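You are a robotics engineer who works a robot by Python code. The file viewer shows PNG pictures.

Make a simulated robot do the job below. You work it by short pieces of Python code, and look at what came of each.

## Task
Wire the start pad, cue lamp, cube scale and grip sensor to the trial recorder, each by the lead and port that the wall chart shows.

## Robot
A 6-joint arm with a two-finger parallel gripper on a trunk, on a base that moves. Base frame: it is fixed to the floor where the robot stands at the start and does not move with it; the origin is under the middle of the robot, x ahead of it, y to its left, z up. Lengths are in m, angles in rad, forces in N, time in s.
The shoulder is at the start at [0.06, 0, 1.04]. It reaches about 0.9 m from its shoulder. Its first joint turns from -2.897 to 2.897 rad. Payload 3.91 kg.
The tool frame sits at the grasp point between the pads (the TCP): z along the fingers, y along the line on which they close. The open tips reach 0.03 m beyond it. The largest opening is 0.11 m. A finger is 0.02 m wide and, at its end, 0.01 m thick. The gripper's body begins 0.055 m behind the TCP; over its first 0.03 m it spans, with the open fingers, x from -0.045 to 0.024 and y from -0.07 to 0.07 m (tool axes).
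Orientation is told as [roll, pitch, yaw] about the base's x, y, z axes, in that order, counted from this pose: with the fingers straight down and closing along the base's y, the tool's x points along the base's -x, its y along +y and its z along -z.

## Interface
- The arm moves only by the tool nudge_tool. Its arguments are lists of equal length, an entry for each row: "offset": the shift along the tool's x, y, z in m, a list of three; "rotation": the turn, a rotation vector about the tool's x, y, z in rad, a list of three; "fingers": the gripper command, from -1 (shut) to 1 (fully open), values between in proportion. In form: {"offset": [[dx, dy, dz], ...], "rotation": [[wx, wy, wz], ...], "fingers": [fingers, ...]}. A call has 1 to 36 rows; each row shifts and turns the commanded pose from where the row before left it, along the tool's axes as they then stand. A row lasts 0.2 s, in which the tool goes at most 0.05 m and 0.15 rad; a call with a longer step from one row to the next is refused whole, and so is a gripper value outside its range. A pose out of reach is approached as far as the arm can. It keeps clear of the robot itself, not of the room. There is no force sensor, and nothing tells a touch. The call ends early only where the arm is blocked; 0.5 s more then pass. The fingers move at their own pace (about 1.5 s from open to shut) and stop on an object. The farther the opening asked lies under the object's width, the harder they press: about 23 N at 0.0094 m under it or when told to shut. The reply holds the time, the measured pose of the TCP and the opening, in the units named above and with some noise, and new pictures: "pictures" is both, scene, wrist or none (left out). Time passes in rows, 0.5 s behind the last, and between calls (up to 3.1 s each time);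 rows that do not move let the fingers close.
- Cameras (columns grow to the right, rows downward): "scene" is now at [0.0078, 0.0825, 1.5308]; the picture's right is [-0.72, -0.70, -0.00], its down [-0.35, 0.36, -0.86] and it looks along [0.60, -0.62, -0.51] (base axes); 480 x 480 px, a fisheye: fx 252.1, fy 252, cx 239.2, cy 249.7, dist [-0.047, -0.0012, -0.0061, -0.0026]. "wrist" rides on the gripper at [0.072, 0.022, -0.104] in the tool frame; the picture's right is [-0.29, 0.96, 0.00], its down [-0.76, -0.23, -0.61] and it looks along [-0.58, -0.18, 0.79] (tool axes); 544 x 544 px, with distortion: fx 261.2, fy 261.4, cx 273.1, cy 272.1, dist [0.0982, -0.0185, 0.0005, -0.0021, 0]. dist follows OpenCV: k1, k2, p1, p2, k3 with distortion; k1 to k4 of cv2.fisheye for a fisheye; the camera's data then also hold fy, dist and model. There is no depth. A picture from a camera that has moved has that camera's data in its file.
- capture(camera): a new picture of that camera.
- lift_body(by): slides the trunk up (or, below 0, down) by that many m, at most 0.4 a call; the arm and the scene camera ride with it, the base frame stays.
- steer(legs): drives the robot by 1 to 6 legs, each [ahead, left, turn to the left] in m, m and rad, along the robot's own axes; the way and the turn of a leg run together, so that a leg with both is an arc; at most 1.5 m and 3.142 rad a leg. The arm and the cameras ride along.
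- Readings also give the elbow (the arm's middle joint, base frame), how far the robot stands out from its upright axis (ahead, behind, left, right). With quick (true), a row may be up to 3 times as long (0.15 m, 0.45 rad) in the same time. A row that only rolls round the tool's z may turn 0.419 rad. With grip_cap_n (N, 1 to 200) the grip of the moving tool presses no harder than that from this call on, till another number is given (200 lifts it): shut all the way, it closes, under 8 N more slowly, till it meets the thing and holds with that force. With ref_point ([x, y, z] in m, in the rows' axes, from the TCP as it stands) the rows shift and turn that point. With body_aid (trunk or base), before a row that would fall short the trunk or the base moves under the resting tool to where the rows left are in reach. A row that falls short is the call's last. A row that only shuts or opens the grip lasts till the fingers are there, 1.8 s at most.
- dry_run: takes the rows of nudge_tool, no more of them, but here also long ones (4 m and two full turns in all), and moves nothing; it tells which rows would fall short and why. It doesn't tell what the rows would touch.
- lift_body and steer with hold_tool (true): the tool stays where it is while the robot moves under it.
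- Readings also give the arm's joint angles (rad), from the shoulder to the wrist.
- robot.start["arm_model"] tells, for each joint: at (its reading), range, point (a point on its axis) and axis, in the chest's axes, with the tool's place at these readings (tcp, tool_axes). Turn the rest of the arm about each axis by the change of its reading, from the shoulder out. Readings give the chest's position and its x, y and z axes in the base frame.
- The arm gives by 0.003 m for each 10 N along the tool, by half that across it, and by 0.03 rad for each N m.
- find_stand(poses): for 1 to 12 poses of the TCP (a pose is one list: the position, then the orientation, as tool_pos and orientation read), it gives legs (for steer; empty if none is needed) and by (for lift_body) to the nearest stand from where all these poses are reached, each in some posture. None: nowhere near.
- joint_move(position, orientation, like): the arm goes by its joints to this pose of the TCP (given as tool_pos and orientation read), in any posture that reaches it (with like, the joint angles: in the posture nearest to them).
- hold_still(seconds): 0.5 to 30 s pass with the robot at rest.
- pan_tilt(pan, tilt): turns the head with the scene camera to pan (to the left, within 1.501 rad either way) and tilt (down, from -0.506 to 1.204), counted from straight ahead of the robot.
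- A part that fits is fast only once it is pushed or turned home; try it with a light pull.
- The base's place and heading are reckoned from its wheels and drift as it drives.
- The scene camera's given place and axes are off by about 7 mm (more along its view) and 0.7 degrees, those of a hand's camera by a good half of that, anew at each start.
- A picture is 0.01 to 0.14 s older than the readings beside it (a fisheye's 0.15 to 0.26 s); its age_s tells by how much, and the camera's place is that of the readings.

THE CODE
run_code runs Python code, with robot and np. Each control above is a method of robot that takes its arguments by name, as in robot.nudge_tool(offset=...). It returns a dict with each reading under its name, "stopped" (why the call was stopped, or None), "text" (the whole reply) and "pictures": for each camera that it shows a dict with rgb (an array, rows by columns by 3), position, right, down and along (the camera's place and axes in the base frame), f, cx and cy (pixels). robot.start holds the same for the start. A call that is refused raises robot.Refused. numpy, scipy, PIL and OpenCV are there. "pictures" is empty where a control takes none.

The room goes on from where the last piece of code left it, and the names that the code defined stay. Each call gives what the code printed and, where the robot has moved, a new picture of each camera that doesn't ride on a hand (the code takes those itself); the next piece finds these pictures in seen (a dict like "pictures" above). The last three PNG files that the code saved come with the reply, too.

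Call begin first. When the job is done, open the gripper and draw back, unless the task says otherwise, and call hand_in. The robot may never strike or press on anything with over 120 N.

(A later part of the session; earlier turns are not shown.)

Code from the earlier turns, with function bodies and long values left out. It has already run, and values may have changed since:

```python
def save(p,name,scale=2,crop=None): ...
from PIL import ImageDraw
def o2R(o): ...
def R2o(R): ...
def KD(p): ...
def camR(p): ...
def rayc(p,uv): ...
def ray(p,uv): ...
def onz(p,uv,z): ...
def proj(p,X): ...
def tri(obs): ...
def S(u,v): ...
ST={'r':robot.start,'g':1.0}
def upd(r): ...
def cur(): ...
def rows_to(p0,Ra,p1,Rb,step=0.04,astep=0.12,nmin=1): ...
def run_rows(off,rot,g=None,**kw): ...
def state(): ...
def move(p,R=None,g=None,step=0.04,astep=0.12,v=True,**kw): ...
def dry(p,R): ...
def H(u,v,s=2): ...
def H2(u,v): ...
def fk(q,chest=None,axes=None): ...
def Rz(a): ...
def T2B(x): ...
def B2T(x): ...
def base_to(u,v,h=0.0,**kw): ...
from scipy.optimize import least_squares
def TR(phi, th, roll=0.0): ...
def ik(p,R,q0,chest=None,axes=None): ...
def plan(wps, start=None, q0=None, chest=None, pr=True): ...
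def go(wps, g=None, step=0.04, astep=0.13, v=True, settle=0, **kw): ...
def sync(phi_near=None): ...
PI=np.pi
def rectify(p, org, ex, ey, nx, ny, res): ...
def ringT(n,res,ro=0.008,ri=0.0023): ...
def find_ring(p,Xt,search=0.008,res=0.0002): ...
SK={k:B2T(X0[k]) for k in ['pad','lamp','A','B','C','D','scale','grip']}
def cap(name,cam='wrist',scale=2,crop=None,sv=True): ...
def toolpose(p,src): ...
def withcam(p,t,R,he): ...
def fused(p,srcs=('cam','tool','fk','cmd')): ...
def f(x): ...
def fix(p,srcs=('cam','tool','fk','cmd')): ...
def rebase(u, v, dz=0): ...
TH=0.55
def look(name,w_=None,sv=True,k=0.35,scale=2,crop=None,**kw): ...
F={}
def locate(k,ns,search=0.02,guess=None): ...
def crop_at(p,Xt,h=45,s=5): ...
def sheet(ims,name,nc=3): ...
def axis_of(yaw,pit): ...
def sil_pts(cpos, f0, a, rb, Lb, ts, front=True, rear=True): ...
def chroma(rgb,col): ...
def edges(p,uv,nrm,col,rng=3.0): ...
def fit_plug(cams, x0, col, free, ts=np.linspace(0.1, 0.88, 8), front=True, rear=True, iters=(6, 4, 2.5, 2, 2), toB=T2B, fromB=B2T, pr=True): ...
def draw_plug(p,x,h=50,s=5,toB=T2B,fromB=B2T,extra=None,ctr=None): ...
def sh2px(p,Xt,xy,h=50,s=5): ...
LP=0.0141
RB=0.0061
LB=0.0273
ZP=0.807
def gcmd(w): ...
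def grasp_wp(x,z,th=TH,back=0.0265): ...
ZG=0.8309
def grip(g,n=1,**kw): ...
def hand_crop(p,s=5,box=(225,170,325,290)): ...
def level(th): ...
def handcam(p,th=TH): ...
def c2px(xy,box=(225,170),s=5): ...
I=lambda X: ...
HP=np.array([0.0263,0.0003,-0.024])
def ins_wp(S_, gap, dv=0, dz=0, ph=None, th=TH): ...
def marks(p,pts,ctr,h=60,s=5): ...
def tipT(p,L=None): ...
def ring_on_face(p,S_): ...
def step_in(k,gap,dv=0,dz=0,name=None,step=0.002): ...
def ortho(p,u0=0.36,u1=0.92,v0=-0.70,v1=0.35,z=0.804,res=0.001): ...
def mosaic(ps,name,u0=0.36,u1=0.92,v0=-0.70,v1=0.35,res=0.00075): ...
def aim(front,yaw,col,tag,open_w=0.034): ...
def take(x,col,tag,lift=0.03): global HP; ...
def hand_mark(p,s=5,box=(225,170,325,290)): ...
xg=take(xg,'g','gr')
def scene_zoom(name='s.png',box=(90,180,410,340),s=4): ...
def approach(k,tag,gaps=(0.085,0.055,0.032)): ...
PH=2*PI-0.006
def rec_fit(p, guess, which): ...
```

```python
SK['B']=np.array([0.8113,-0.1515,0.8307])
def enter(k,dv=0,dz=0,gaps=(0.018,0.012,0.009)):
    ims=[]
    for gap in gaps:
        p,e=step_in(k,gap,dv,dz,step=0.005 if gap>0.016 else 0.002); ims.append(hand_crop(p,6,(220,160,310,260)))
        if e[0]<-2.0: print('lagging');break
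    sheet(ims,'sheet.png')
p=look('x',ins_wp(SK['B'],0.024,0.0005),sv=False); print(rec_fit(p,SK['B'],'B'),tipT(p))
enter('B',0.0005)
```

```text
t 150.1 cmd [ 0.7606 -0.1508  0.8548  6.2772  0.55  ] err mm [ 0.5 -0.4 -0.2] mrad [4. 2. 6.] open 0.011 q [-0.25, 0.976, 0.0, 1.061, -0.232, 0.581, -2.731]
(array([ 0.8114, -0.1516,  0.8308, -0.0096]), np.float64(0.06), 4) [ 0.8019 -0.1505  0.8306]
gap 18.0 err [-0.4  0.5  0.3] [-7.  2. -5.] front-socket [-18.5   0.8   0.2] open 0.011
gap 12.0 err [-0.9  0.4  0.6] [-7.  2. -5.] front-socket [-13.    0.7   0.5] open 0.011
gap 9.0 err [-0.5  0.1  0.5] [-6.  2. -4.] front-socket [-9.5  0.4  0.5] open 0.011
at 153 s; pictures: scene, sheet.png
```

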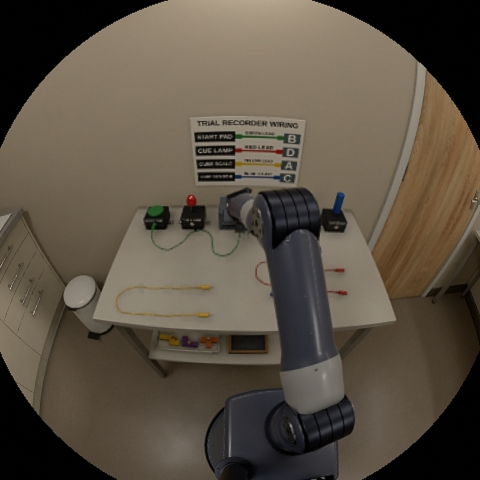

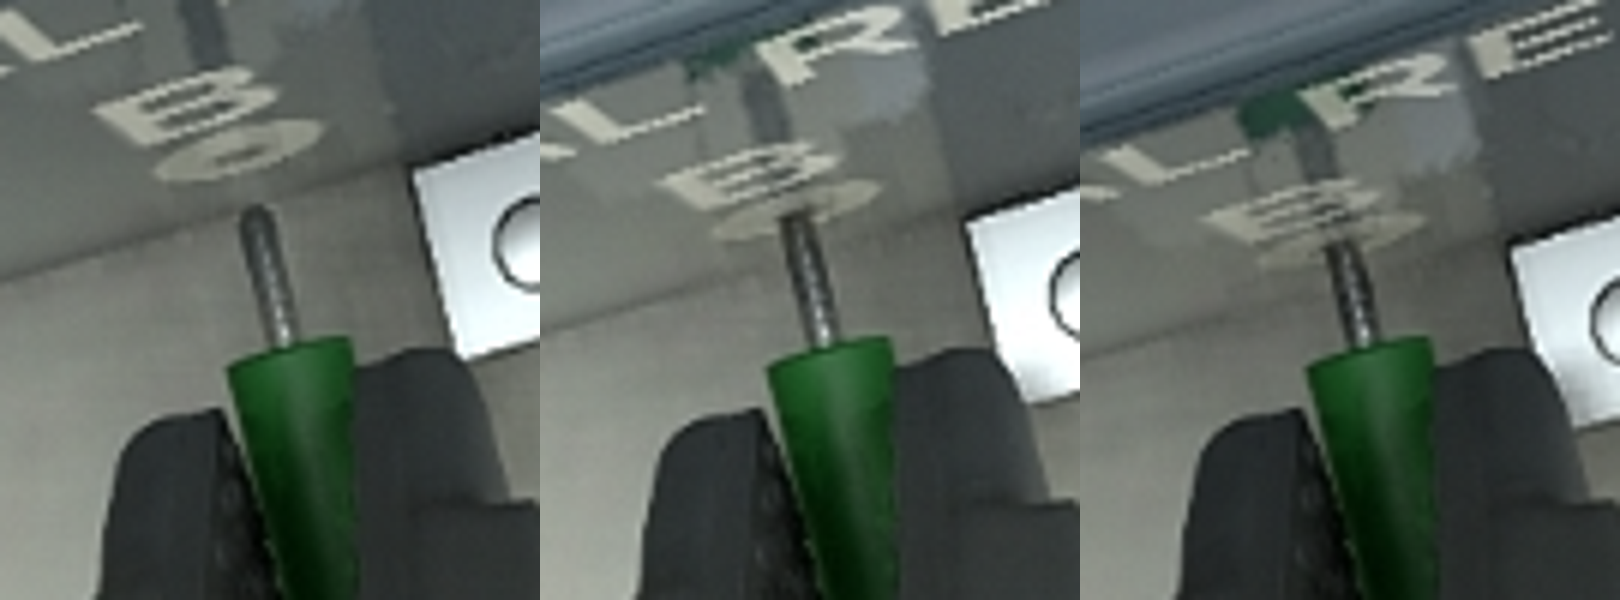

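```python
def home(k,dv=0,dz=0,gaps=(0.005,0.002,-0.001,-0.003,-0.0045,-0.0055)):
    ims=[]
    for gap in gaps:
        p,e=step_in(k,gap,dv,dz); ims.append(hand_crop(p,6,(220,170,310,260)))
        if e[0]<-6.0: print('lagging'); break
    else:
        for gap in (0.001,-0.004,-0.0003):
            p,e=step_in(k,gap,dv,dz); ims.append(hand_crop(p,6,(220,170,310,260)))
    sheet(ims[-6:],'sheet.png')
home('B',0.0003)
```

```text
gap 5.0 err [-1.6  0.2  1.2] [-8.  5. -3.] front-socket [-6.7  0.2  1. ] open 0.011
gap 2.0 err [-2.7  0.6  1.4] [-8.  9. -3.] front-socket [-4.9  0.7  1.2] open 0.011
gap -1.0 err [-4.2  0.8  0.4] [-8. 10. -3.] front-socket [-3.4  0.8  0.2] open 0.011
gap -3.0 err [-3.6  0.5  0.6] [-7. 10. -4.] front-socket [-0.9  0.5  0.3] open 0.011
gap -4.5 err [-3.6  1.9  1.1] [-7. 13. -3.] front-socket [0.6 1.9 0.8] open 0.011
gap -5.5 err [-4.   1.2  0.9] [-9. 15. -5.] front-socket [1.1 1.1 0.5] open 0.011
gap 1.0 err [2.3 0.9 0.6] [-7. -0. -5.] front-socket [1.3 0.9 0.6] open 0.011
gap -4.0 err [-2.8  0.9  0.4] [-7.  8. -3.] front-socket [1.1 1.  0.2] open 0.011
gap -0.3 err [0.7 1.3 0.8] [-6.  0. -3.] front-socket [1.  1.4 0.8] open 0.011
at 162 s; pictures: scene, sheet.png
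```

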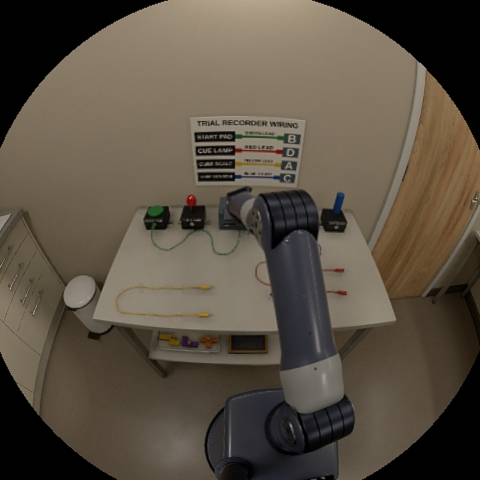

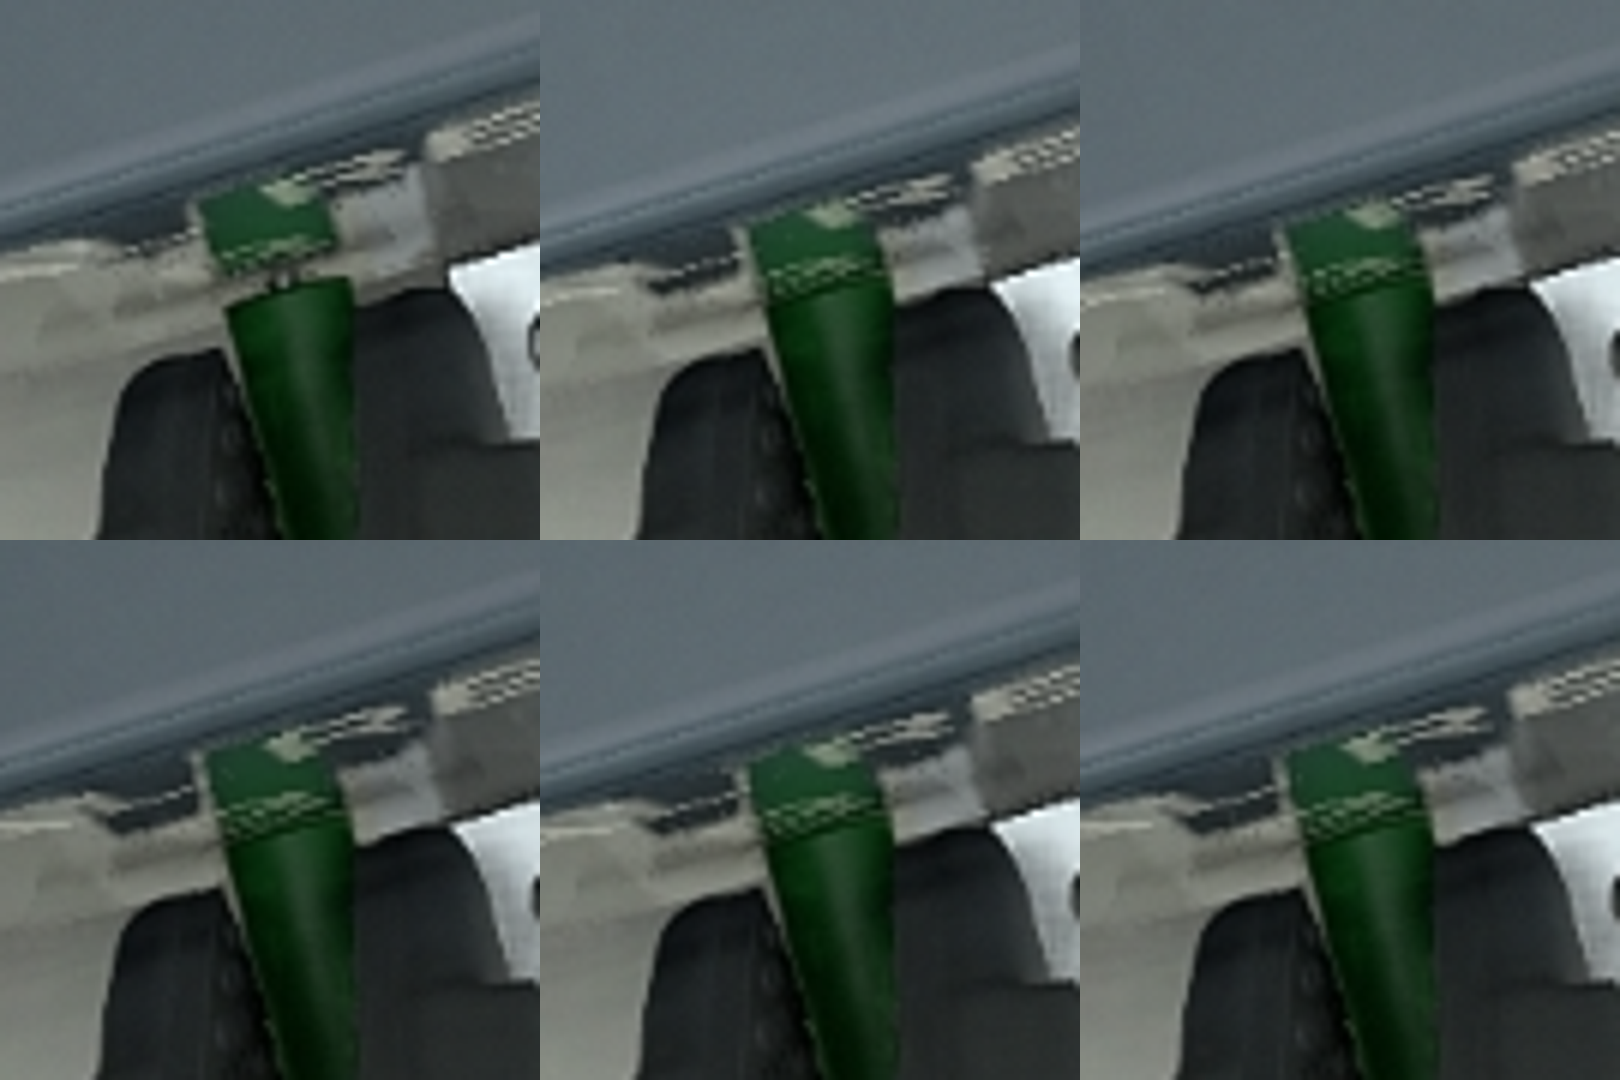

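```python
def release(k,col,tag,ow=0.028):
    grip(gcmd(ow),2)
    w_=np.array(ST['w']); go([w_+[-0.005,0,0.03,0,0],w_+[-0.04,0,0.06,0,0]],step=0.015,settle=2); p=look(tag+'o')
    xs=fit_plug([p],[*SK[k],PH,0,RB,LB],col,[0,1,3],front=False,iters=(3,2,2)); print('plug front minus socket, mm',((xs[:3]-SK[k])*1000).round(1))
release('B','g','gr')
go([(0.66,-0.17,1.0,2*PI-0.3,0.4),(0.55,-0.3,1.02,PI,0.0)],g=1.0)
rebase(0.035,-0.06)
print(plan([(0.525,-0.26,0.9,2.62,TH),(0.525,-0.26,0.83,2.62,TH),(0.53,-0.25,0.92,2.62,TH),(0.60,-0.17,0.92,0.5*PI,TH),(0.66,-0.19,0.90,0.3,TH),(0.70,-0.204,0.86,0,TH),(0.79,-0.204,0.855,0,TH)]))
go((0.53,-0.25,0.97,2.8,0.4))
xb=aim((0.503,-0.249),2.62,'b','bl')
```

```text
opening 0.0282
t 164.6 cmd [ 0.7449 -0.1511  0.9148  6.2772  0.55  ] err mm [ 0.2 -0.1 -2. ] mrad [-7.  2. -2.] open 0.0282 q [-0.26, 0.853, 0.0, 1.094, -0.23, 0.674, -2.733]
plug [ 0.8118 -0.151   0.8307  6.2737  0.      0.0061  0.0273] rms 0.08 n 20
plug front minus socket, mm [0.5 0.5 0. ]
t 170.4 cmd [ 0.55   -0.3     1.02    3.1416  0.    ] err mm [-2.4  0.2  1.2] mrad [-2. -5. -5.] open 0.11 q [0.017, 0.431, 0.0, 1.344, -0.002, 1.361, -0.016]
t 172.3 pos [0.5198, -0.1798, 1.0197] ori [-0.002, -0.003, -0.202] open 0.11 q [0.016, 0.431, 0.0, 1.342, -0.002, 1.363, -0.017] base [0.0202, -0.0674, -0.207] chest z 0.979
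base in table frame [ 0.0334 -0.0619  0.    ] -0.003500000000000003
sync [ 0.5454 -0.0711  1.0197  3.1431 -0.003 ]
[ 0.525 -0.26   0.9    2.62   0.55 ] q [0.45 0.93 0.   0.99 0.04 1.76 0.07] margin 0.24 err 0.0000 minq5 1.43
[ 0.525 -0.26   0.83   2.62   0.55 ] q [0.45 1.04 0.   1.03 0.04 1.63 0.07] margin 0.31 err 0.0000 minq5 1.63
[ 0.53 -0.25  0.92  2.62  0.55] q [0.43 0.91 0.   0.97 0.05 1.81 0.09] margin 0.20 err 0.0000 minq5 1.71
[ 0.6    -0.17    0.92    1.5708  0.55  ] q [0.4  0.83 0.   1.12 0.51 1.44 1.04] margin 0.21 err 0.0000 minq5 1.44
[ 0.66 -0.19  0.9   0.3   0.55] q [0.33 0.72 0.   1.4  0.54 0.64 2.14] margin 0.67 err 0.0000 minq5 0.64
[ 0.7   -0.204  0.86   0.     0.55 ] q [0.28 0.84 0.   1.3  0.31 0.48 2.62] margin 0.38 err 0.0000 minq5 0.48
[ 0.79  -0.204  0.855  0.     0.55 ] q [0.23 1.06 0.   0.89 0.2  0.66 2.78] margin 0.22 err 0.0000 minq5 0.56
True
t 174.9 cmd [ 0.53 -0.25  0.97  2.8   0.4 ] err mm [-1.5  0.3  1.1] mrad [ 4. -0.  2.] open 0.11 q [0.396, 0.764, 0.0, 1.028, -0.019, 1.749, -0.056]
t 176.1 cmd [ 0.526  -0.2622  0.9     2.62    0.55  ] err mm [-0.3 -0.5  0. ] mrad [-1. -2. -2.] open 0.0537 q [0.449, 0.934, 0.0, 0.988, 0.038, 1.765, 0.072]
plug [ 0.5043 -0.2482  0.807   2.609   0.      0.0061  0.0273] rms 0.17 n 24
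t 177.4 cmd [ 0.5272 -0.2616  0.85    2.609   0.55  ] err mm [ 1.  -0.1 -0.7] mrad [-0.  3. -1.] open 0.0339 q [0.449, 1.011, 0.0, 1.011, 0.042, 1.67, 0.077]
plug [ 0.504  -0.2479  0.807   2.6081  0.      0.0061  0.0273] rms 0.24 n 24
at 177 s; pictures: scene, gro.png, blb.png, sheet.png
```

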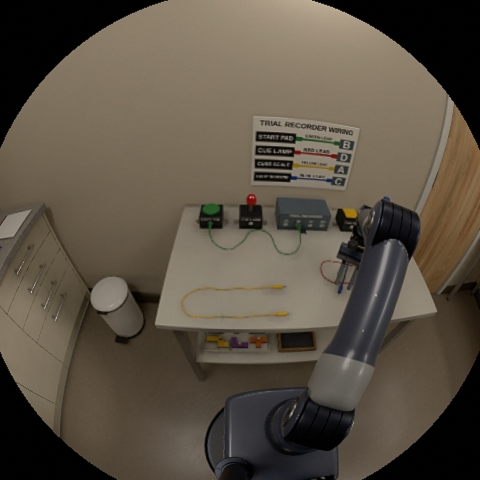

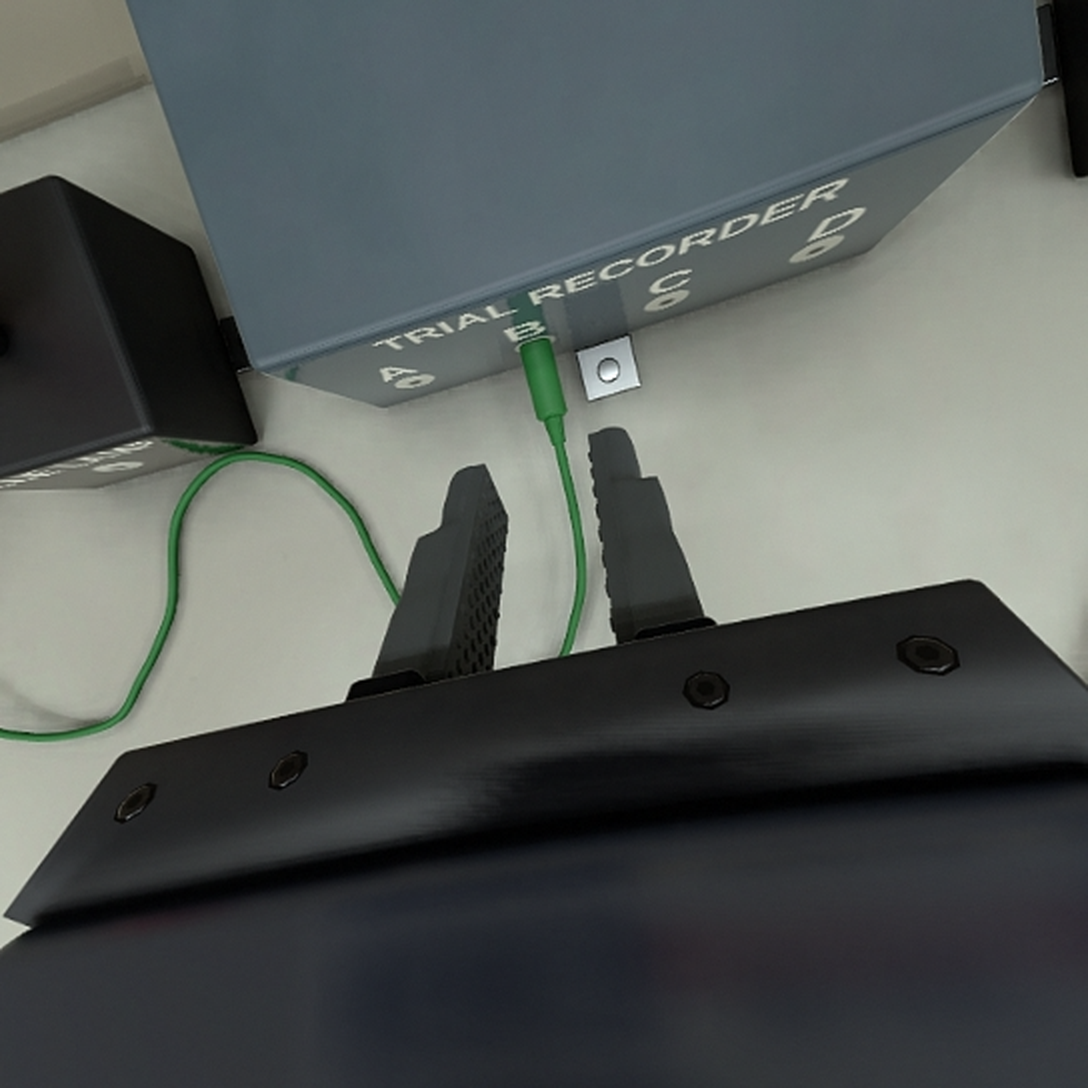

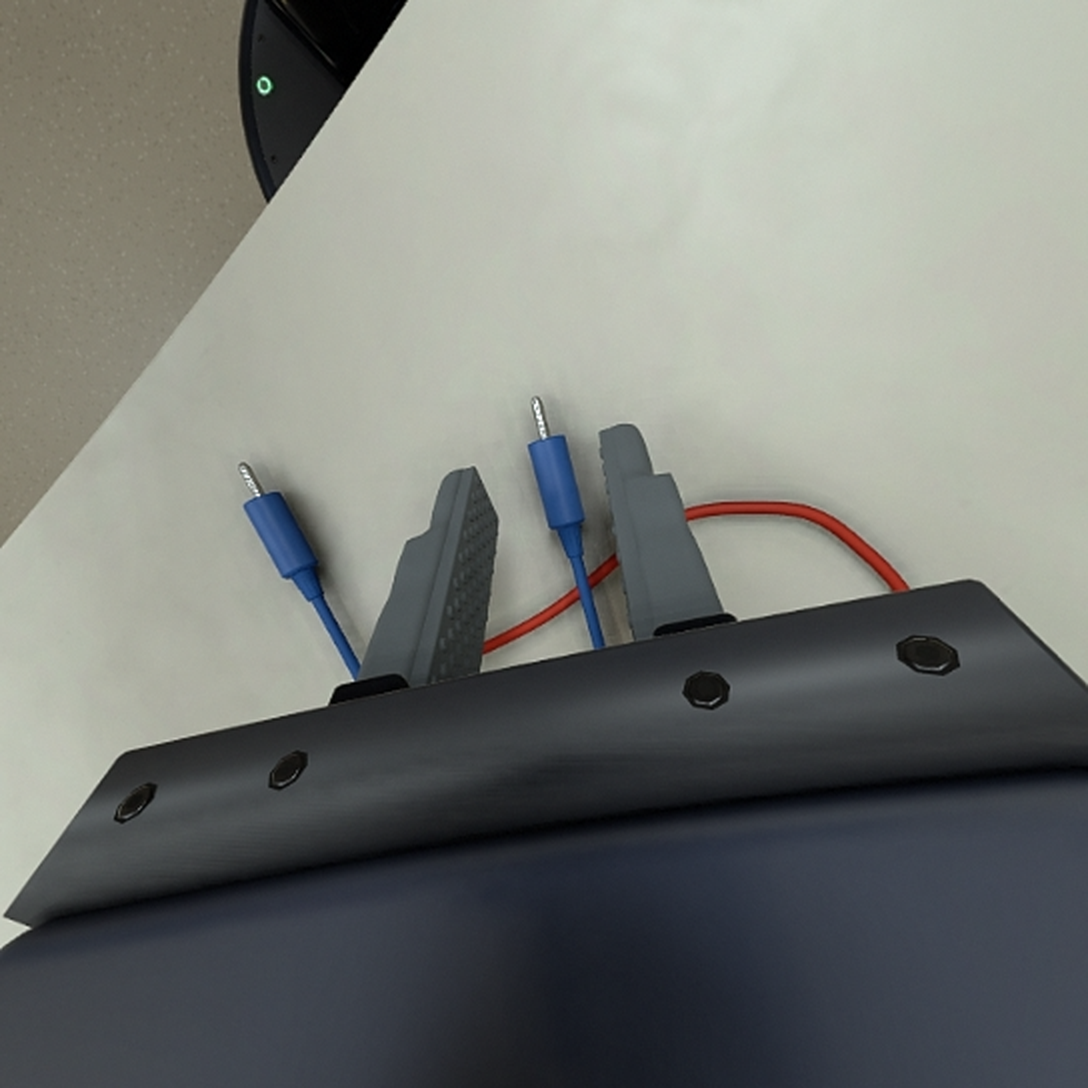

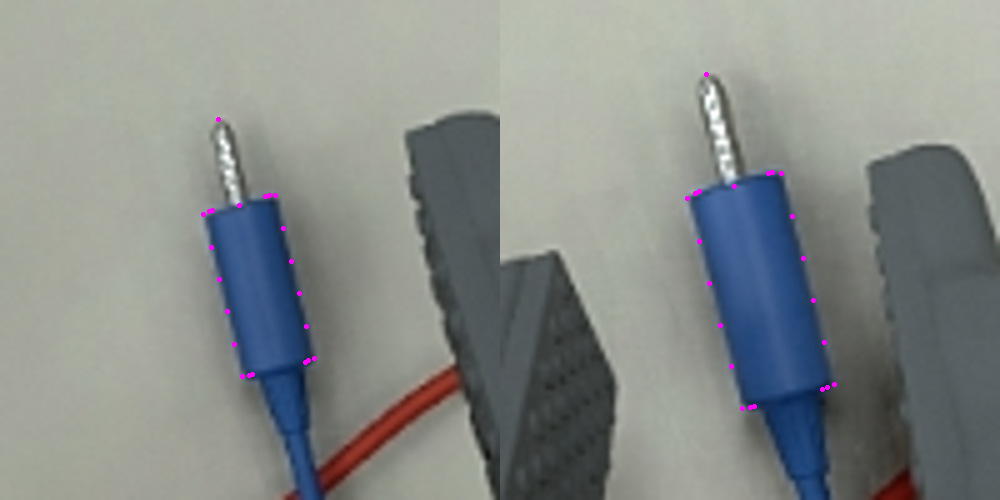

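```python
xb=take(xb,'b','bl'); HP[1]=0.0001
```

```text
t 179.4 cmd [ 0.5267 -0.2615  0.8309  2.6086  0.55  ] err mm [-0.4 -1.2  0.3] mrad [-2.  3.  1.] open 0.0339 q [0.449, 1.038, 0.0, 1.019, 0.042, 1.634, 0.075]
opening 0.0107
plug [ 0.0262 -0.0006 -0.024  -0.0025  0.      0.0061  0.0273] rms 0.2 n 24
z [0.8314 0.8307 0.8309] HP [ 0.0262  0.0003 -0.024 ]
t 181.9 cmd [ 0.5267 -0.2615  0.8609  2.6086  0.55  ] err mm [1.  0.3 0.4] mrad [ 0. -5. -0.] open 0.0107 q [0.449, 0.988, 0.0, 1.012, 0.045, 1.682, 0.075]
at 182 s; pictures: scene, sheet.png
```

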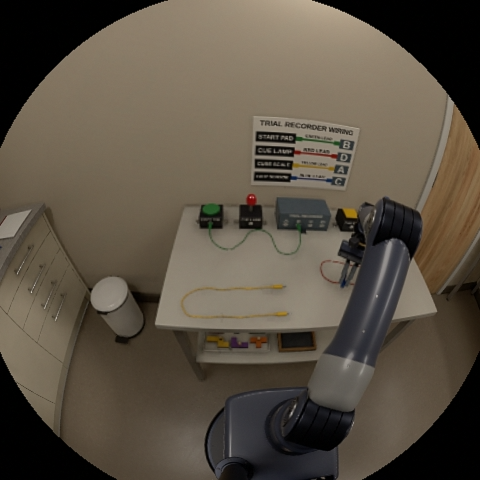

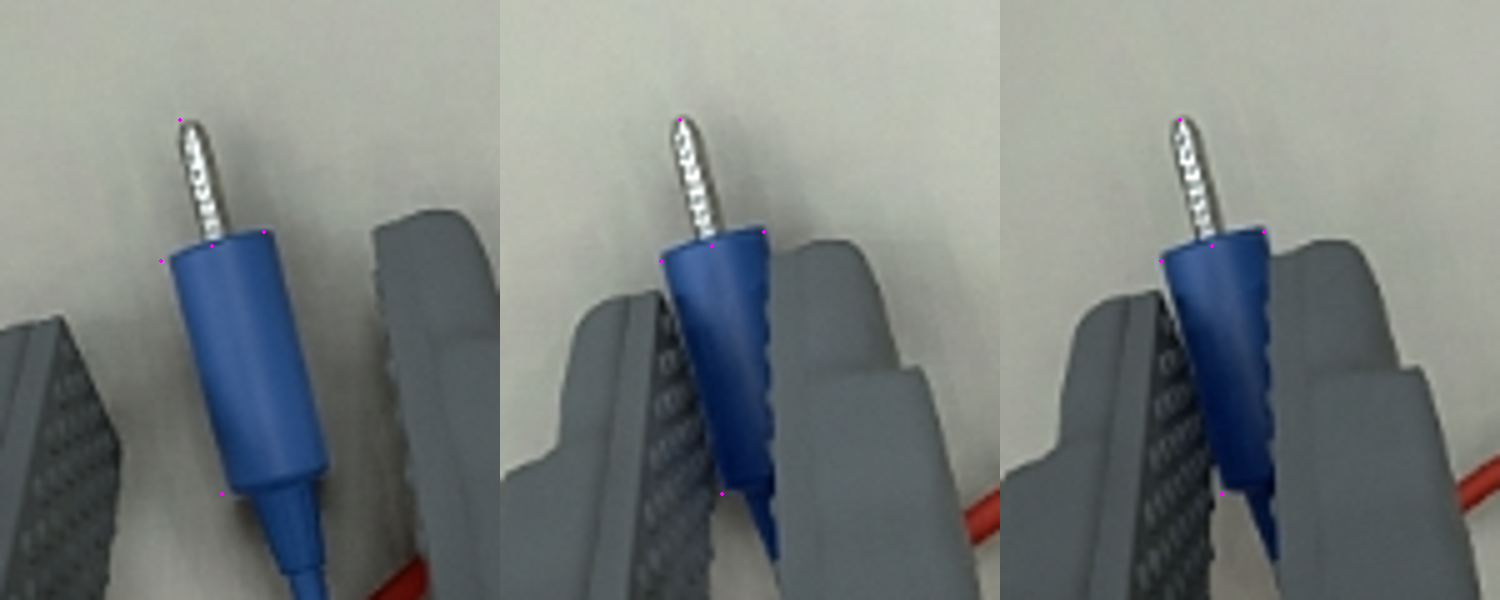

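```python
HP[0]=0.0266; PH=-0.008
SK['C']=np.array([0.8105,-0.2025,0.8308])
go([(0.535,-0.25,0.92,2.6,TH),(0.61,-0.19,0.93,0.5*PI,TH),(0.67,-0.20,0.90,0.2,TH)],step=0.025,astep=0.1)
approach('C','bl')
for n in ['bln0','bln1','bln2']: print(n,rec_fit(F[n],SK['C'],'C'),tipT(F[n]))
hand_mark(F['bln2'],7,(235,180,305,285)).save('hm.png')
```

```text
t 188.4 cmd [ 0.67 -0.2   0.9   0.2   0.55] err mm [0.2 2.1 1. ] mrad [ 0. -6. -2.] open 0.0107 q [0.321, 0.726, 0.0, 1.375, 0.483, 0.599, 2.279]
t 189.7 cmd [ 0.6989 -0.2017  0.8548 -0.008   0.55  ] err mm [-0.   0.5  1.5] mrad [ 1. -2.  5.] open 0.0107 q [0.271, 0.845, 0.0, 1.318, 0.318, 0.464, 2.628]
ring [ 0.8098 -0.2014  0.8308] 0.94 tip [ 0.7395 -0.2014  0.832 ]
t 190.8 cmd [ 0.7282 -0.2008  0.8548 -0.008   0.55  ] err mm [ 1.  -0.6  1.1] mrad [ 1. -2.  5.] open 0.0107 q [0.255, 0.908, 0.0, 1.196, 0.271, 0.517, 2.69]
ring [ 0.8102 -0.2016  0.8308] 0.95 tip [ 0.7693 -0.201   0.8314]
t 191.9 cmd [ 0.7515 -0.2012  0.8548 -0.008   0.55  ] err mm [-0.8  1.7 -0.6] mrad [ 1. -2. -5.] open 0.0107 q [0.243, 0.96, 0.0, 1.094, 0.229, 0.56, 2.749]
ring [ 0.8105 -0.2012  0.8308] 0.94 tip [ 0.7923 -0.2006  0.8304]
tri [ 0.8113 -0.2011  0.8286]
socket C [ 0.8103 -0.2014  0.8308]
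bln0 (array([ 0.81  , -0.2013,  0.8304, -0.0092]), np.float64(0.07), 2) [ 0.7395 -0.2014  0.832 ]
bln1 (array([ 0.8106, -0.2014,  0.8301, -0.0094]), np.float64(0.07), 3) [ 0.7693 -0.201   0.8314]
bln2 (array([ 0.8107, -0.201 ,  0.8303, -0.0081]), np.float64(0.07), 3) [ 0.7923 -0.2006  0.8304]
at 192 s; pictures: scene, bln1.png, sheet.png, hm.png
```

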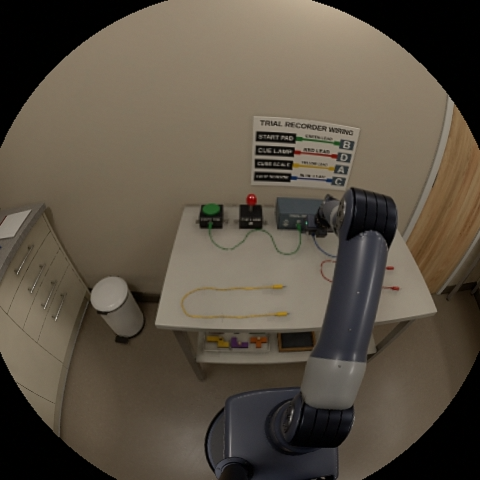

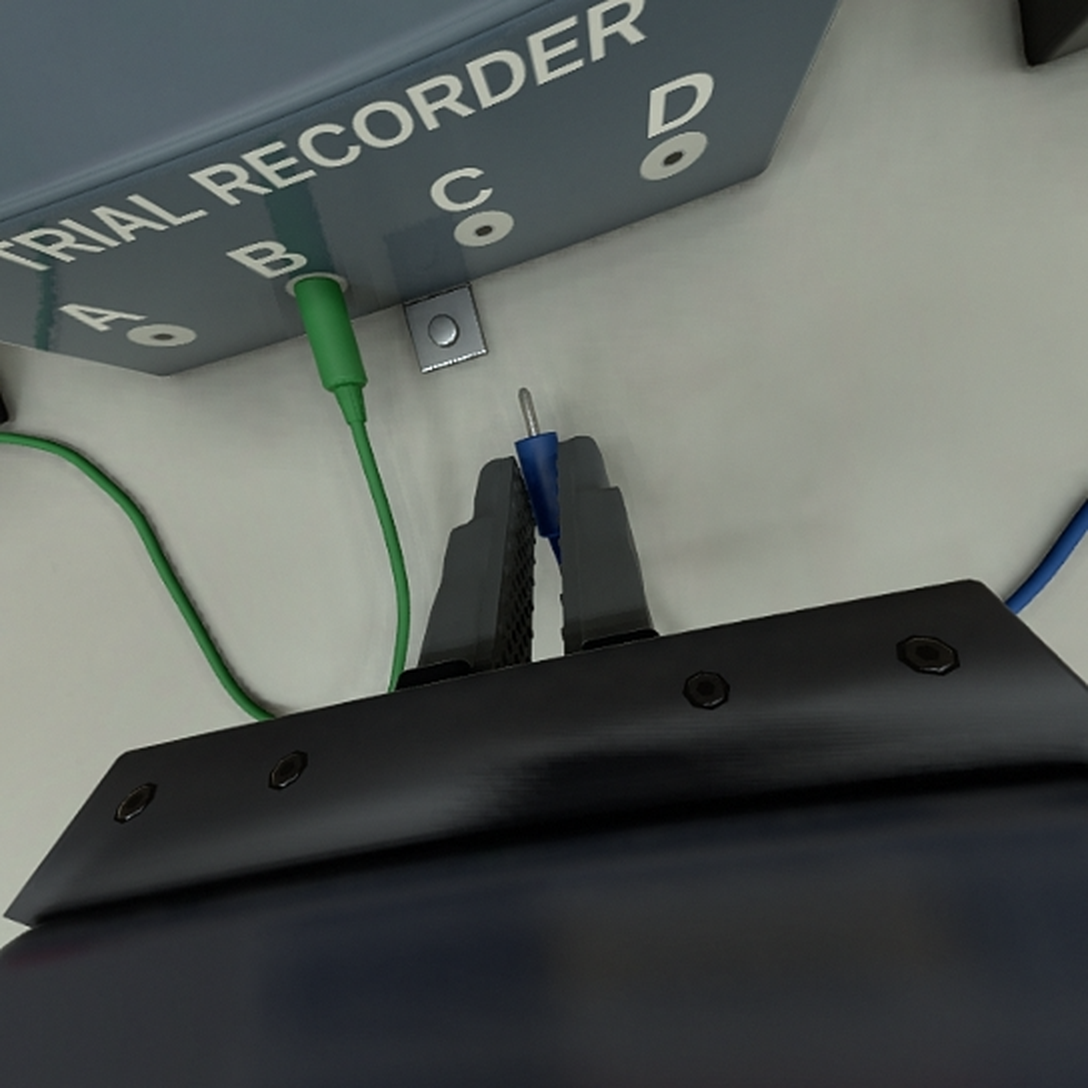

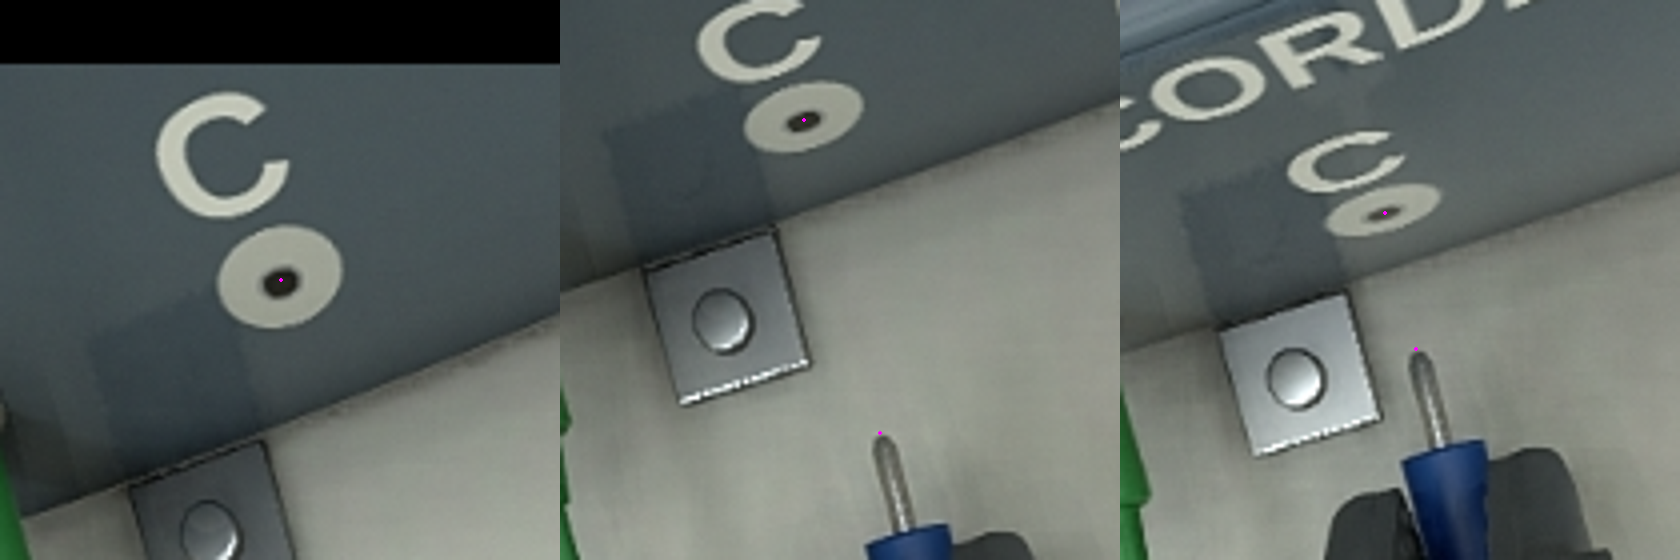

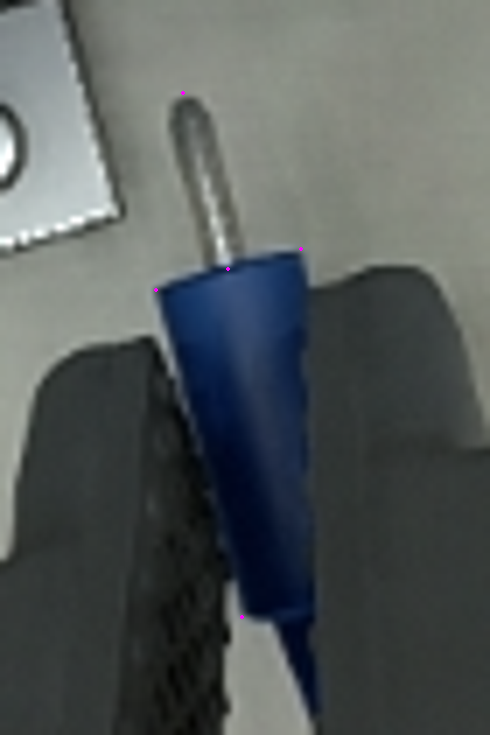

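```python
SK['C']=np.array([0.8106,-0.2013,0.8304])
p=look('x',ins_wp(SK['C'],0.024),sv=False); print(rec_fit(p,SK['C'],'C'),tipT(p))
enter('C')
```

```text
t 192.8 cmd [ 0.76   -0.201   0.8544 -0.008   0.55  ] err mm [ 1.  -0.2  0.5] mrad [ 1. -2. -5.] open 0.0107 q [0.239, 0.981, 0.0, 1.052, 0.22, 0.581, 2.763]
(array([ 0.811 , -0.201 ,  0.8302, -0.009 ]), np.float64(0.07), 3) [ 0.8011 -0.201   0.8304]
gap 18.0 err [0.1 0.7 0.3] [ 2. -1. -4.] front-socket [-17.8   0.7   0.3] open 0.0107
gap 12.0 err [-0.  -0.1 -0.2] [ 2. -0. -3.] front-socket [-12.   -0.   -0.2] open 0.0106
gap 9.0 err [-1.5 -0.3  0.5] [3. 4. 0.] front-socket [-10.6  -0.1   0.4] open 0.0105
at 196 s; pictures: scene, sheet.png
```

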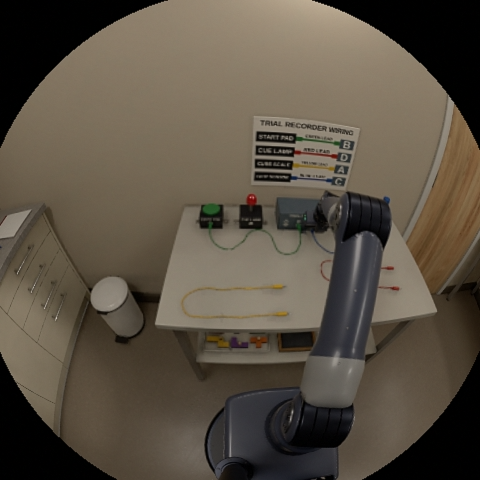

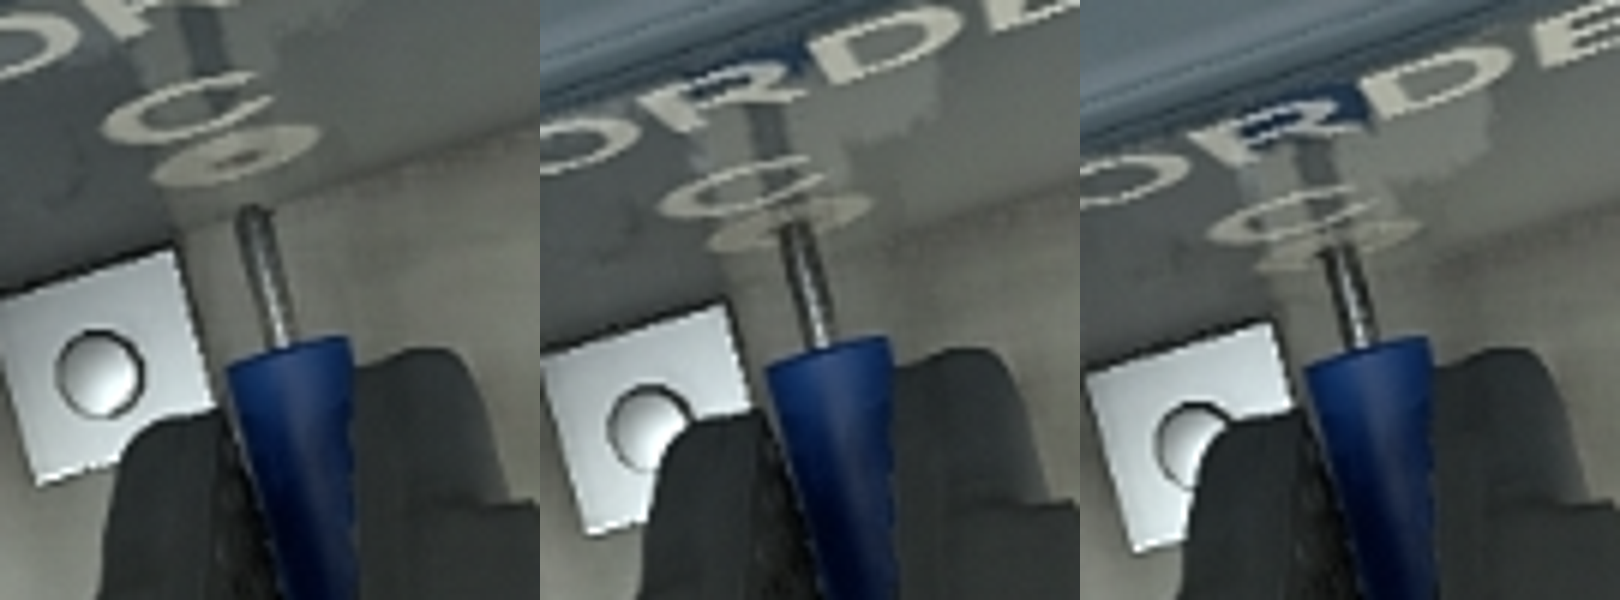

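```python
home('C',0.0002,gaps=(0.007,0.005,0.002,-0.001,-0.003,-0.0045,-0.0055))
```

```text
gap 7.0 err [ 0.2 -0.2 -0.1] [ 4.  4. -0.] front-socket [-6.9  0.1 -0.2] open 0.0105
gap 5.0 err [-1.6 -0.   0.3] [4. 5. 0.] front-socket [-6.7  0.3  0.2] open 0.0107
gap 2.0 err [-2.2 -0.9  0.3] [4. 8. 0.] front-socket [-4.4 -0.6  0. ] open 0.0107
gap -1.0 err [-3.7  0.3  0.8] [ 4. 11. -2.] front-socket [-3.   0.6  0.5] open 0.0107
gap -3.0 err [-2.5 -0.6  0.3] [ 4. 10. -0.] front-socket [ 0.3 -0.4  0. ] open 0.0107
gap -4.5 err [-2.4 -0.1  1.1] [ 4. 10. -1.] front-socket [1.9 0.1 0.8] open 0.0105
gap -5.5 err [-3.4 -0.4  1. ] [ 4. 12. -0.] front-socket [ 1.8 -0.2  0.7] open 0.0105
gap 1.0 err [ 3.  -0.8  0.5] [ 2. -7. -2.] front-socket [ 2.2 -0.6  0.7] open 0.0105
gap -4.0 err [-1.7 -0.7  0.5] [ 4.  6. -1.] front-socket [ 2.1 -0.5  0.4] open 0.0105
gap -0.3 err [ 2.1 -0.1  0.7] [ 3. -4. -2.] front-socket [2.5 0.1 0.8] open 0.0105
at 205 s; pictures: scene, sheet.png
```

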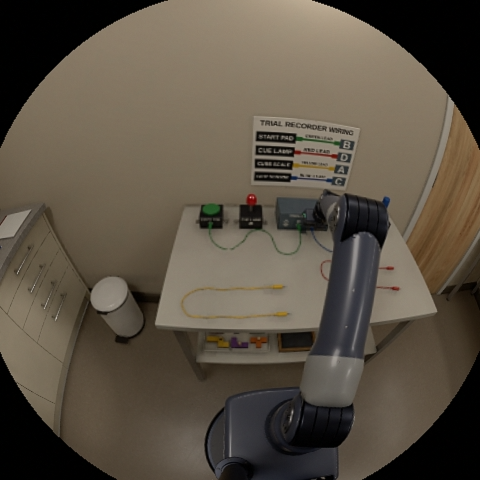

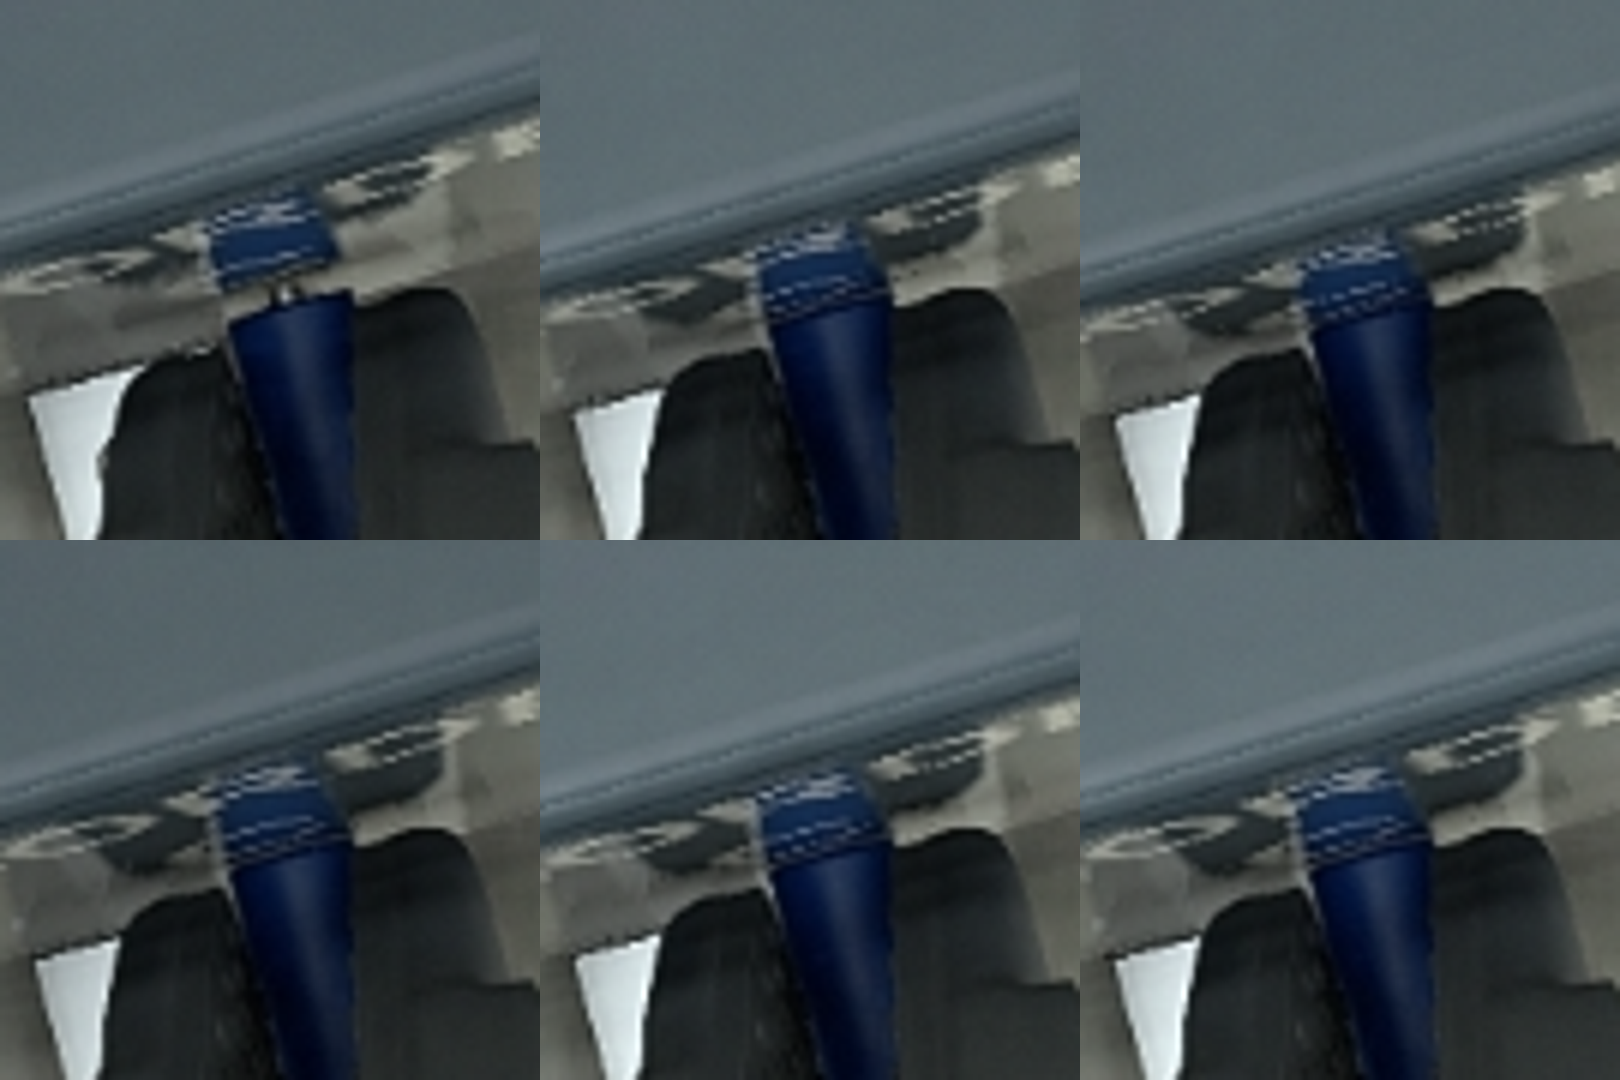

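```python
step_in('C',-0.0045,0.0002); step_in('C',-0.0026,0.0002)
release('C','b','bl',0.026)
go([(0.66,-0.2,1.0,0.3,0.4),(0.55,-0.15,1.02,PI,0.0)],g=1.0)
r=upd(robot.pan_tilt(pan=-1.0,tilt=0.9))
go((0.55,0.1,1.02,PI,0.0))
r=robot.capture(camera='scene'); sc=r['pictures']['scene']; save(sc,'s.png',2)
```

```text
gap -4.5 err [-2.4 -0.3  0.8] [4. 6. 0.] front-socket [ 1.9 -0.1  0.6] open 0.0105
gap -2.6 err [-0.6 -0.3  0.8] [3. 5. 0.] front-socket [ 1.9 -0.1  0.6] open 0.0105
opening 0.0257
t 209.9 cmd [ 0.7466 -0.201   0.9144 -0.008   0.55  ] err mm [-1.1 -0.6  0.6] mrad [ 4. -3. -1.] open 0.0257 q [0.25, 0.86, 0.0, 1.077, 0.208, 0.674, 2.773]
plug [ 0.8101 -0.2011  0.8304 -0.0037  0.      0.0061  0.0273] rms 0.09 n 20
plug front minus socket, mm [-0.5  0.2  0. ]
t 215.8 cmd [ 0.55   -0.15    1.02    3.1416  0.    ] err mm [ 0.3 -0.5 -0.3] mrad [-2.  4.  1.] open 0.1096 q [0.187, 0.471, 0.0, 1.286, -0.002, 1.388, -0.188]
t 219.3 cmd [0.55   0.1    1.02   3.1416 0.    ] err mm [ 0.1 -0.2 -2. ] mrad [-6.  7. -2.] open 0.1096 q [-0.346, 0.525, 0.0, 1.211, -0.002, 1.41, 0.349]
at 219 s; pictures: scene, blo.png, s.png
```

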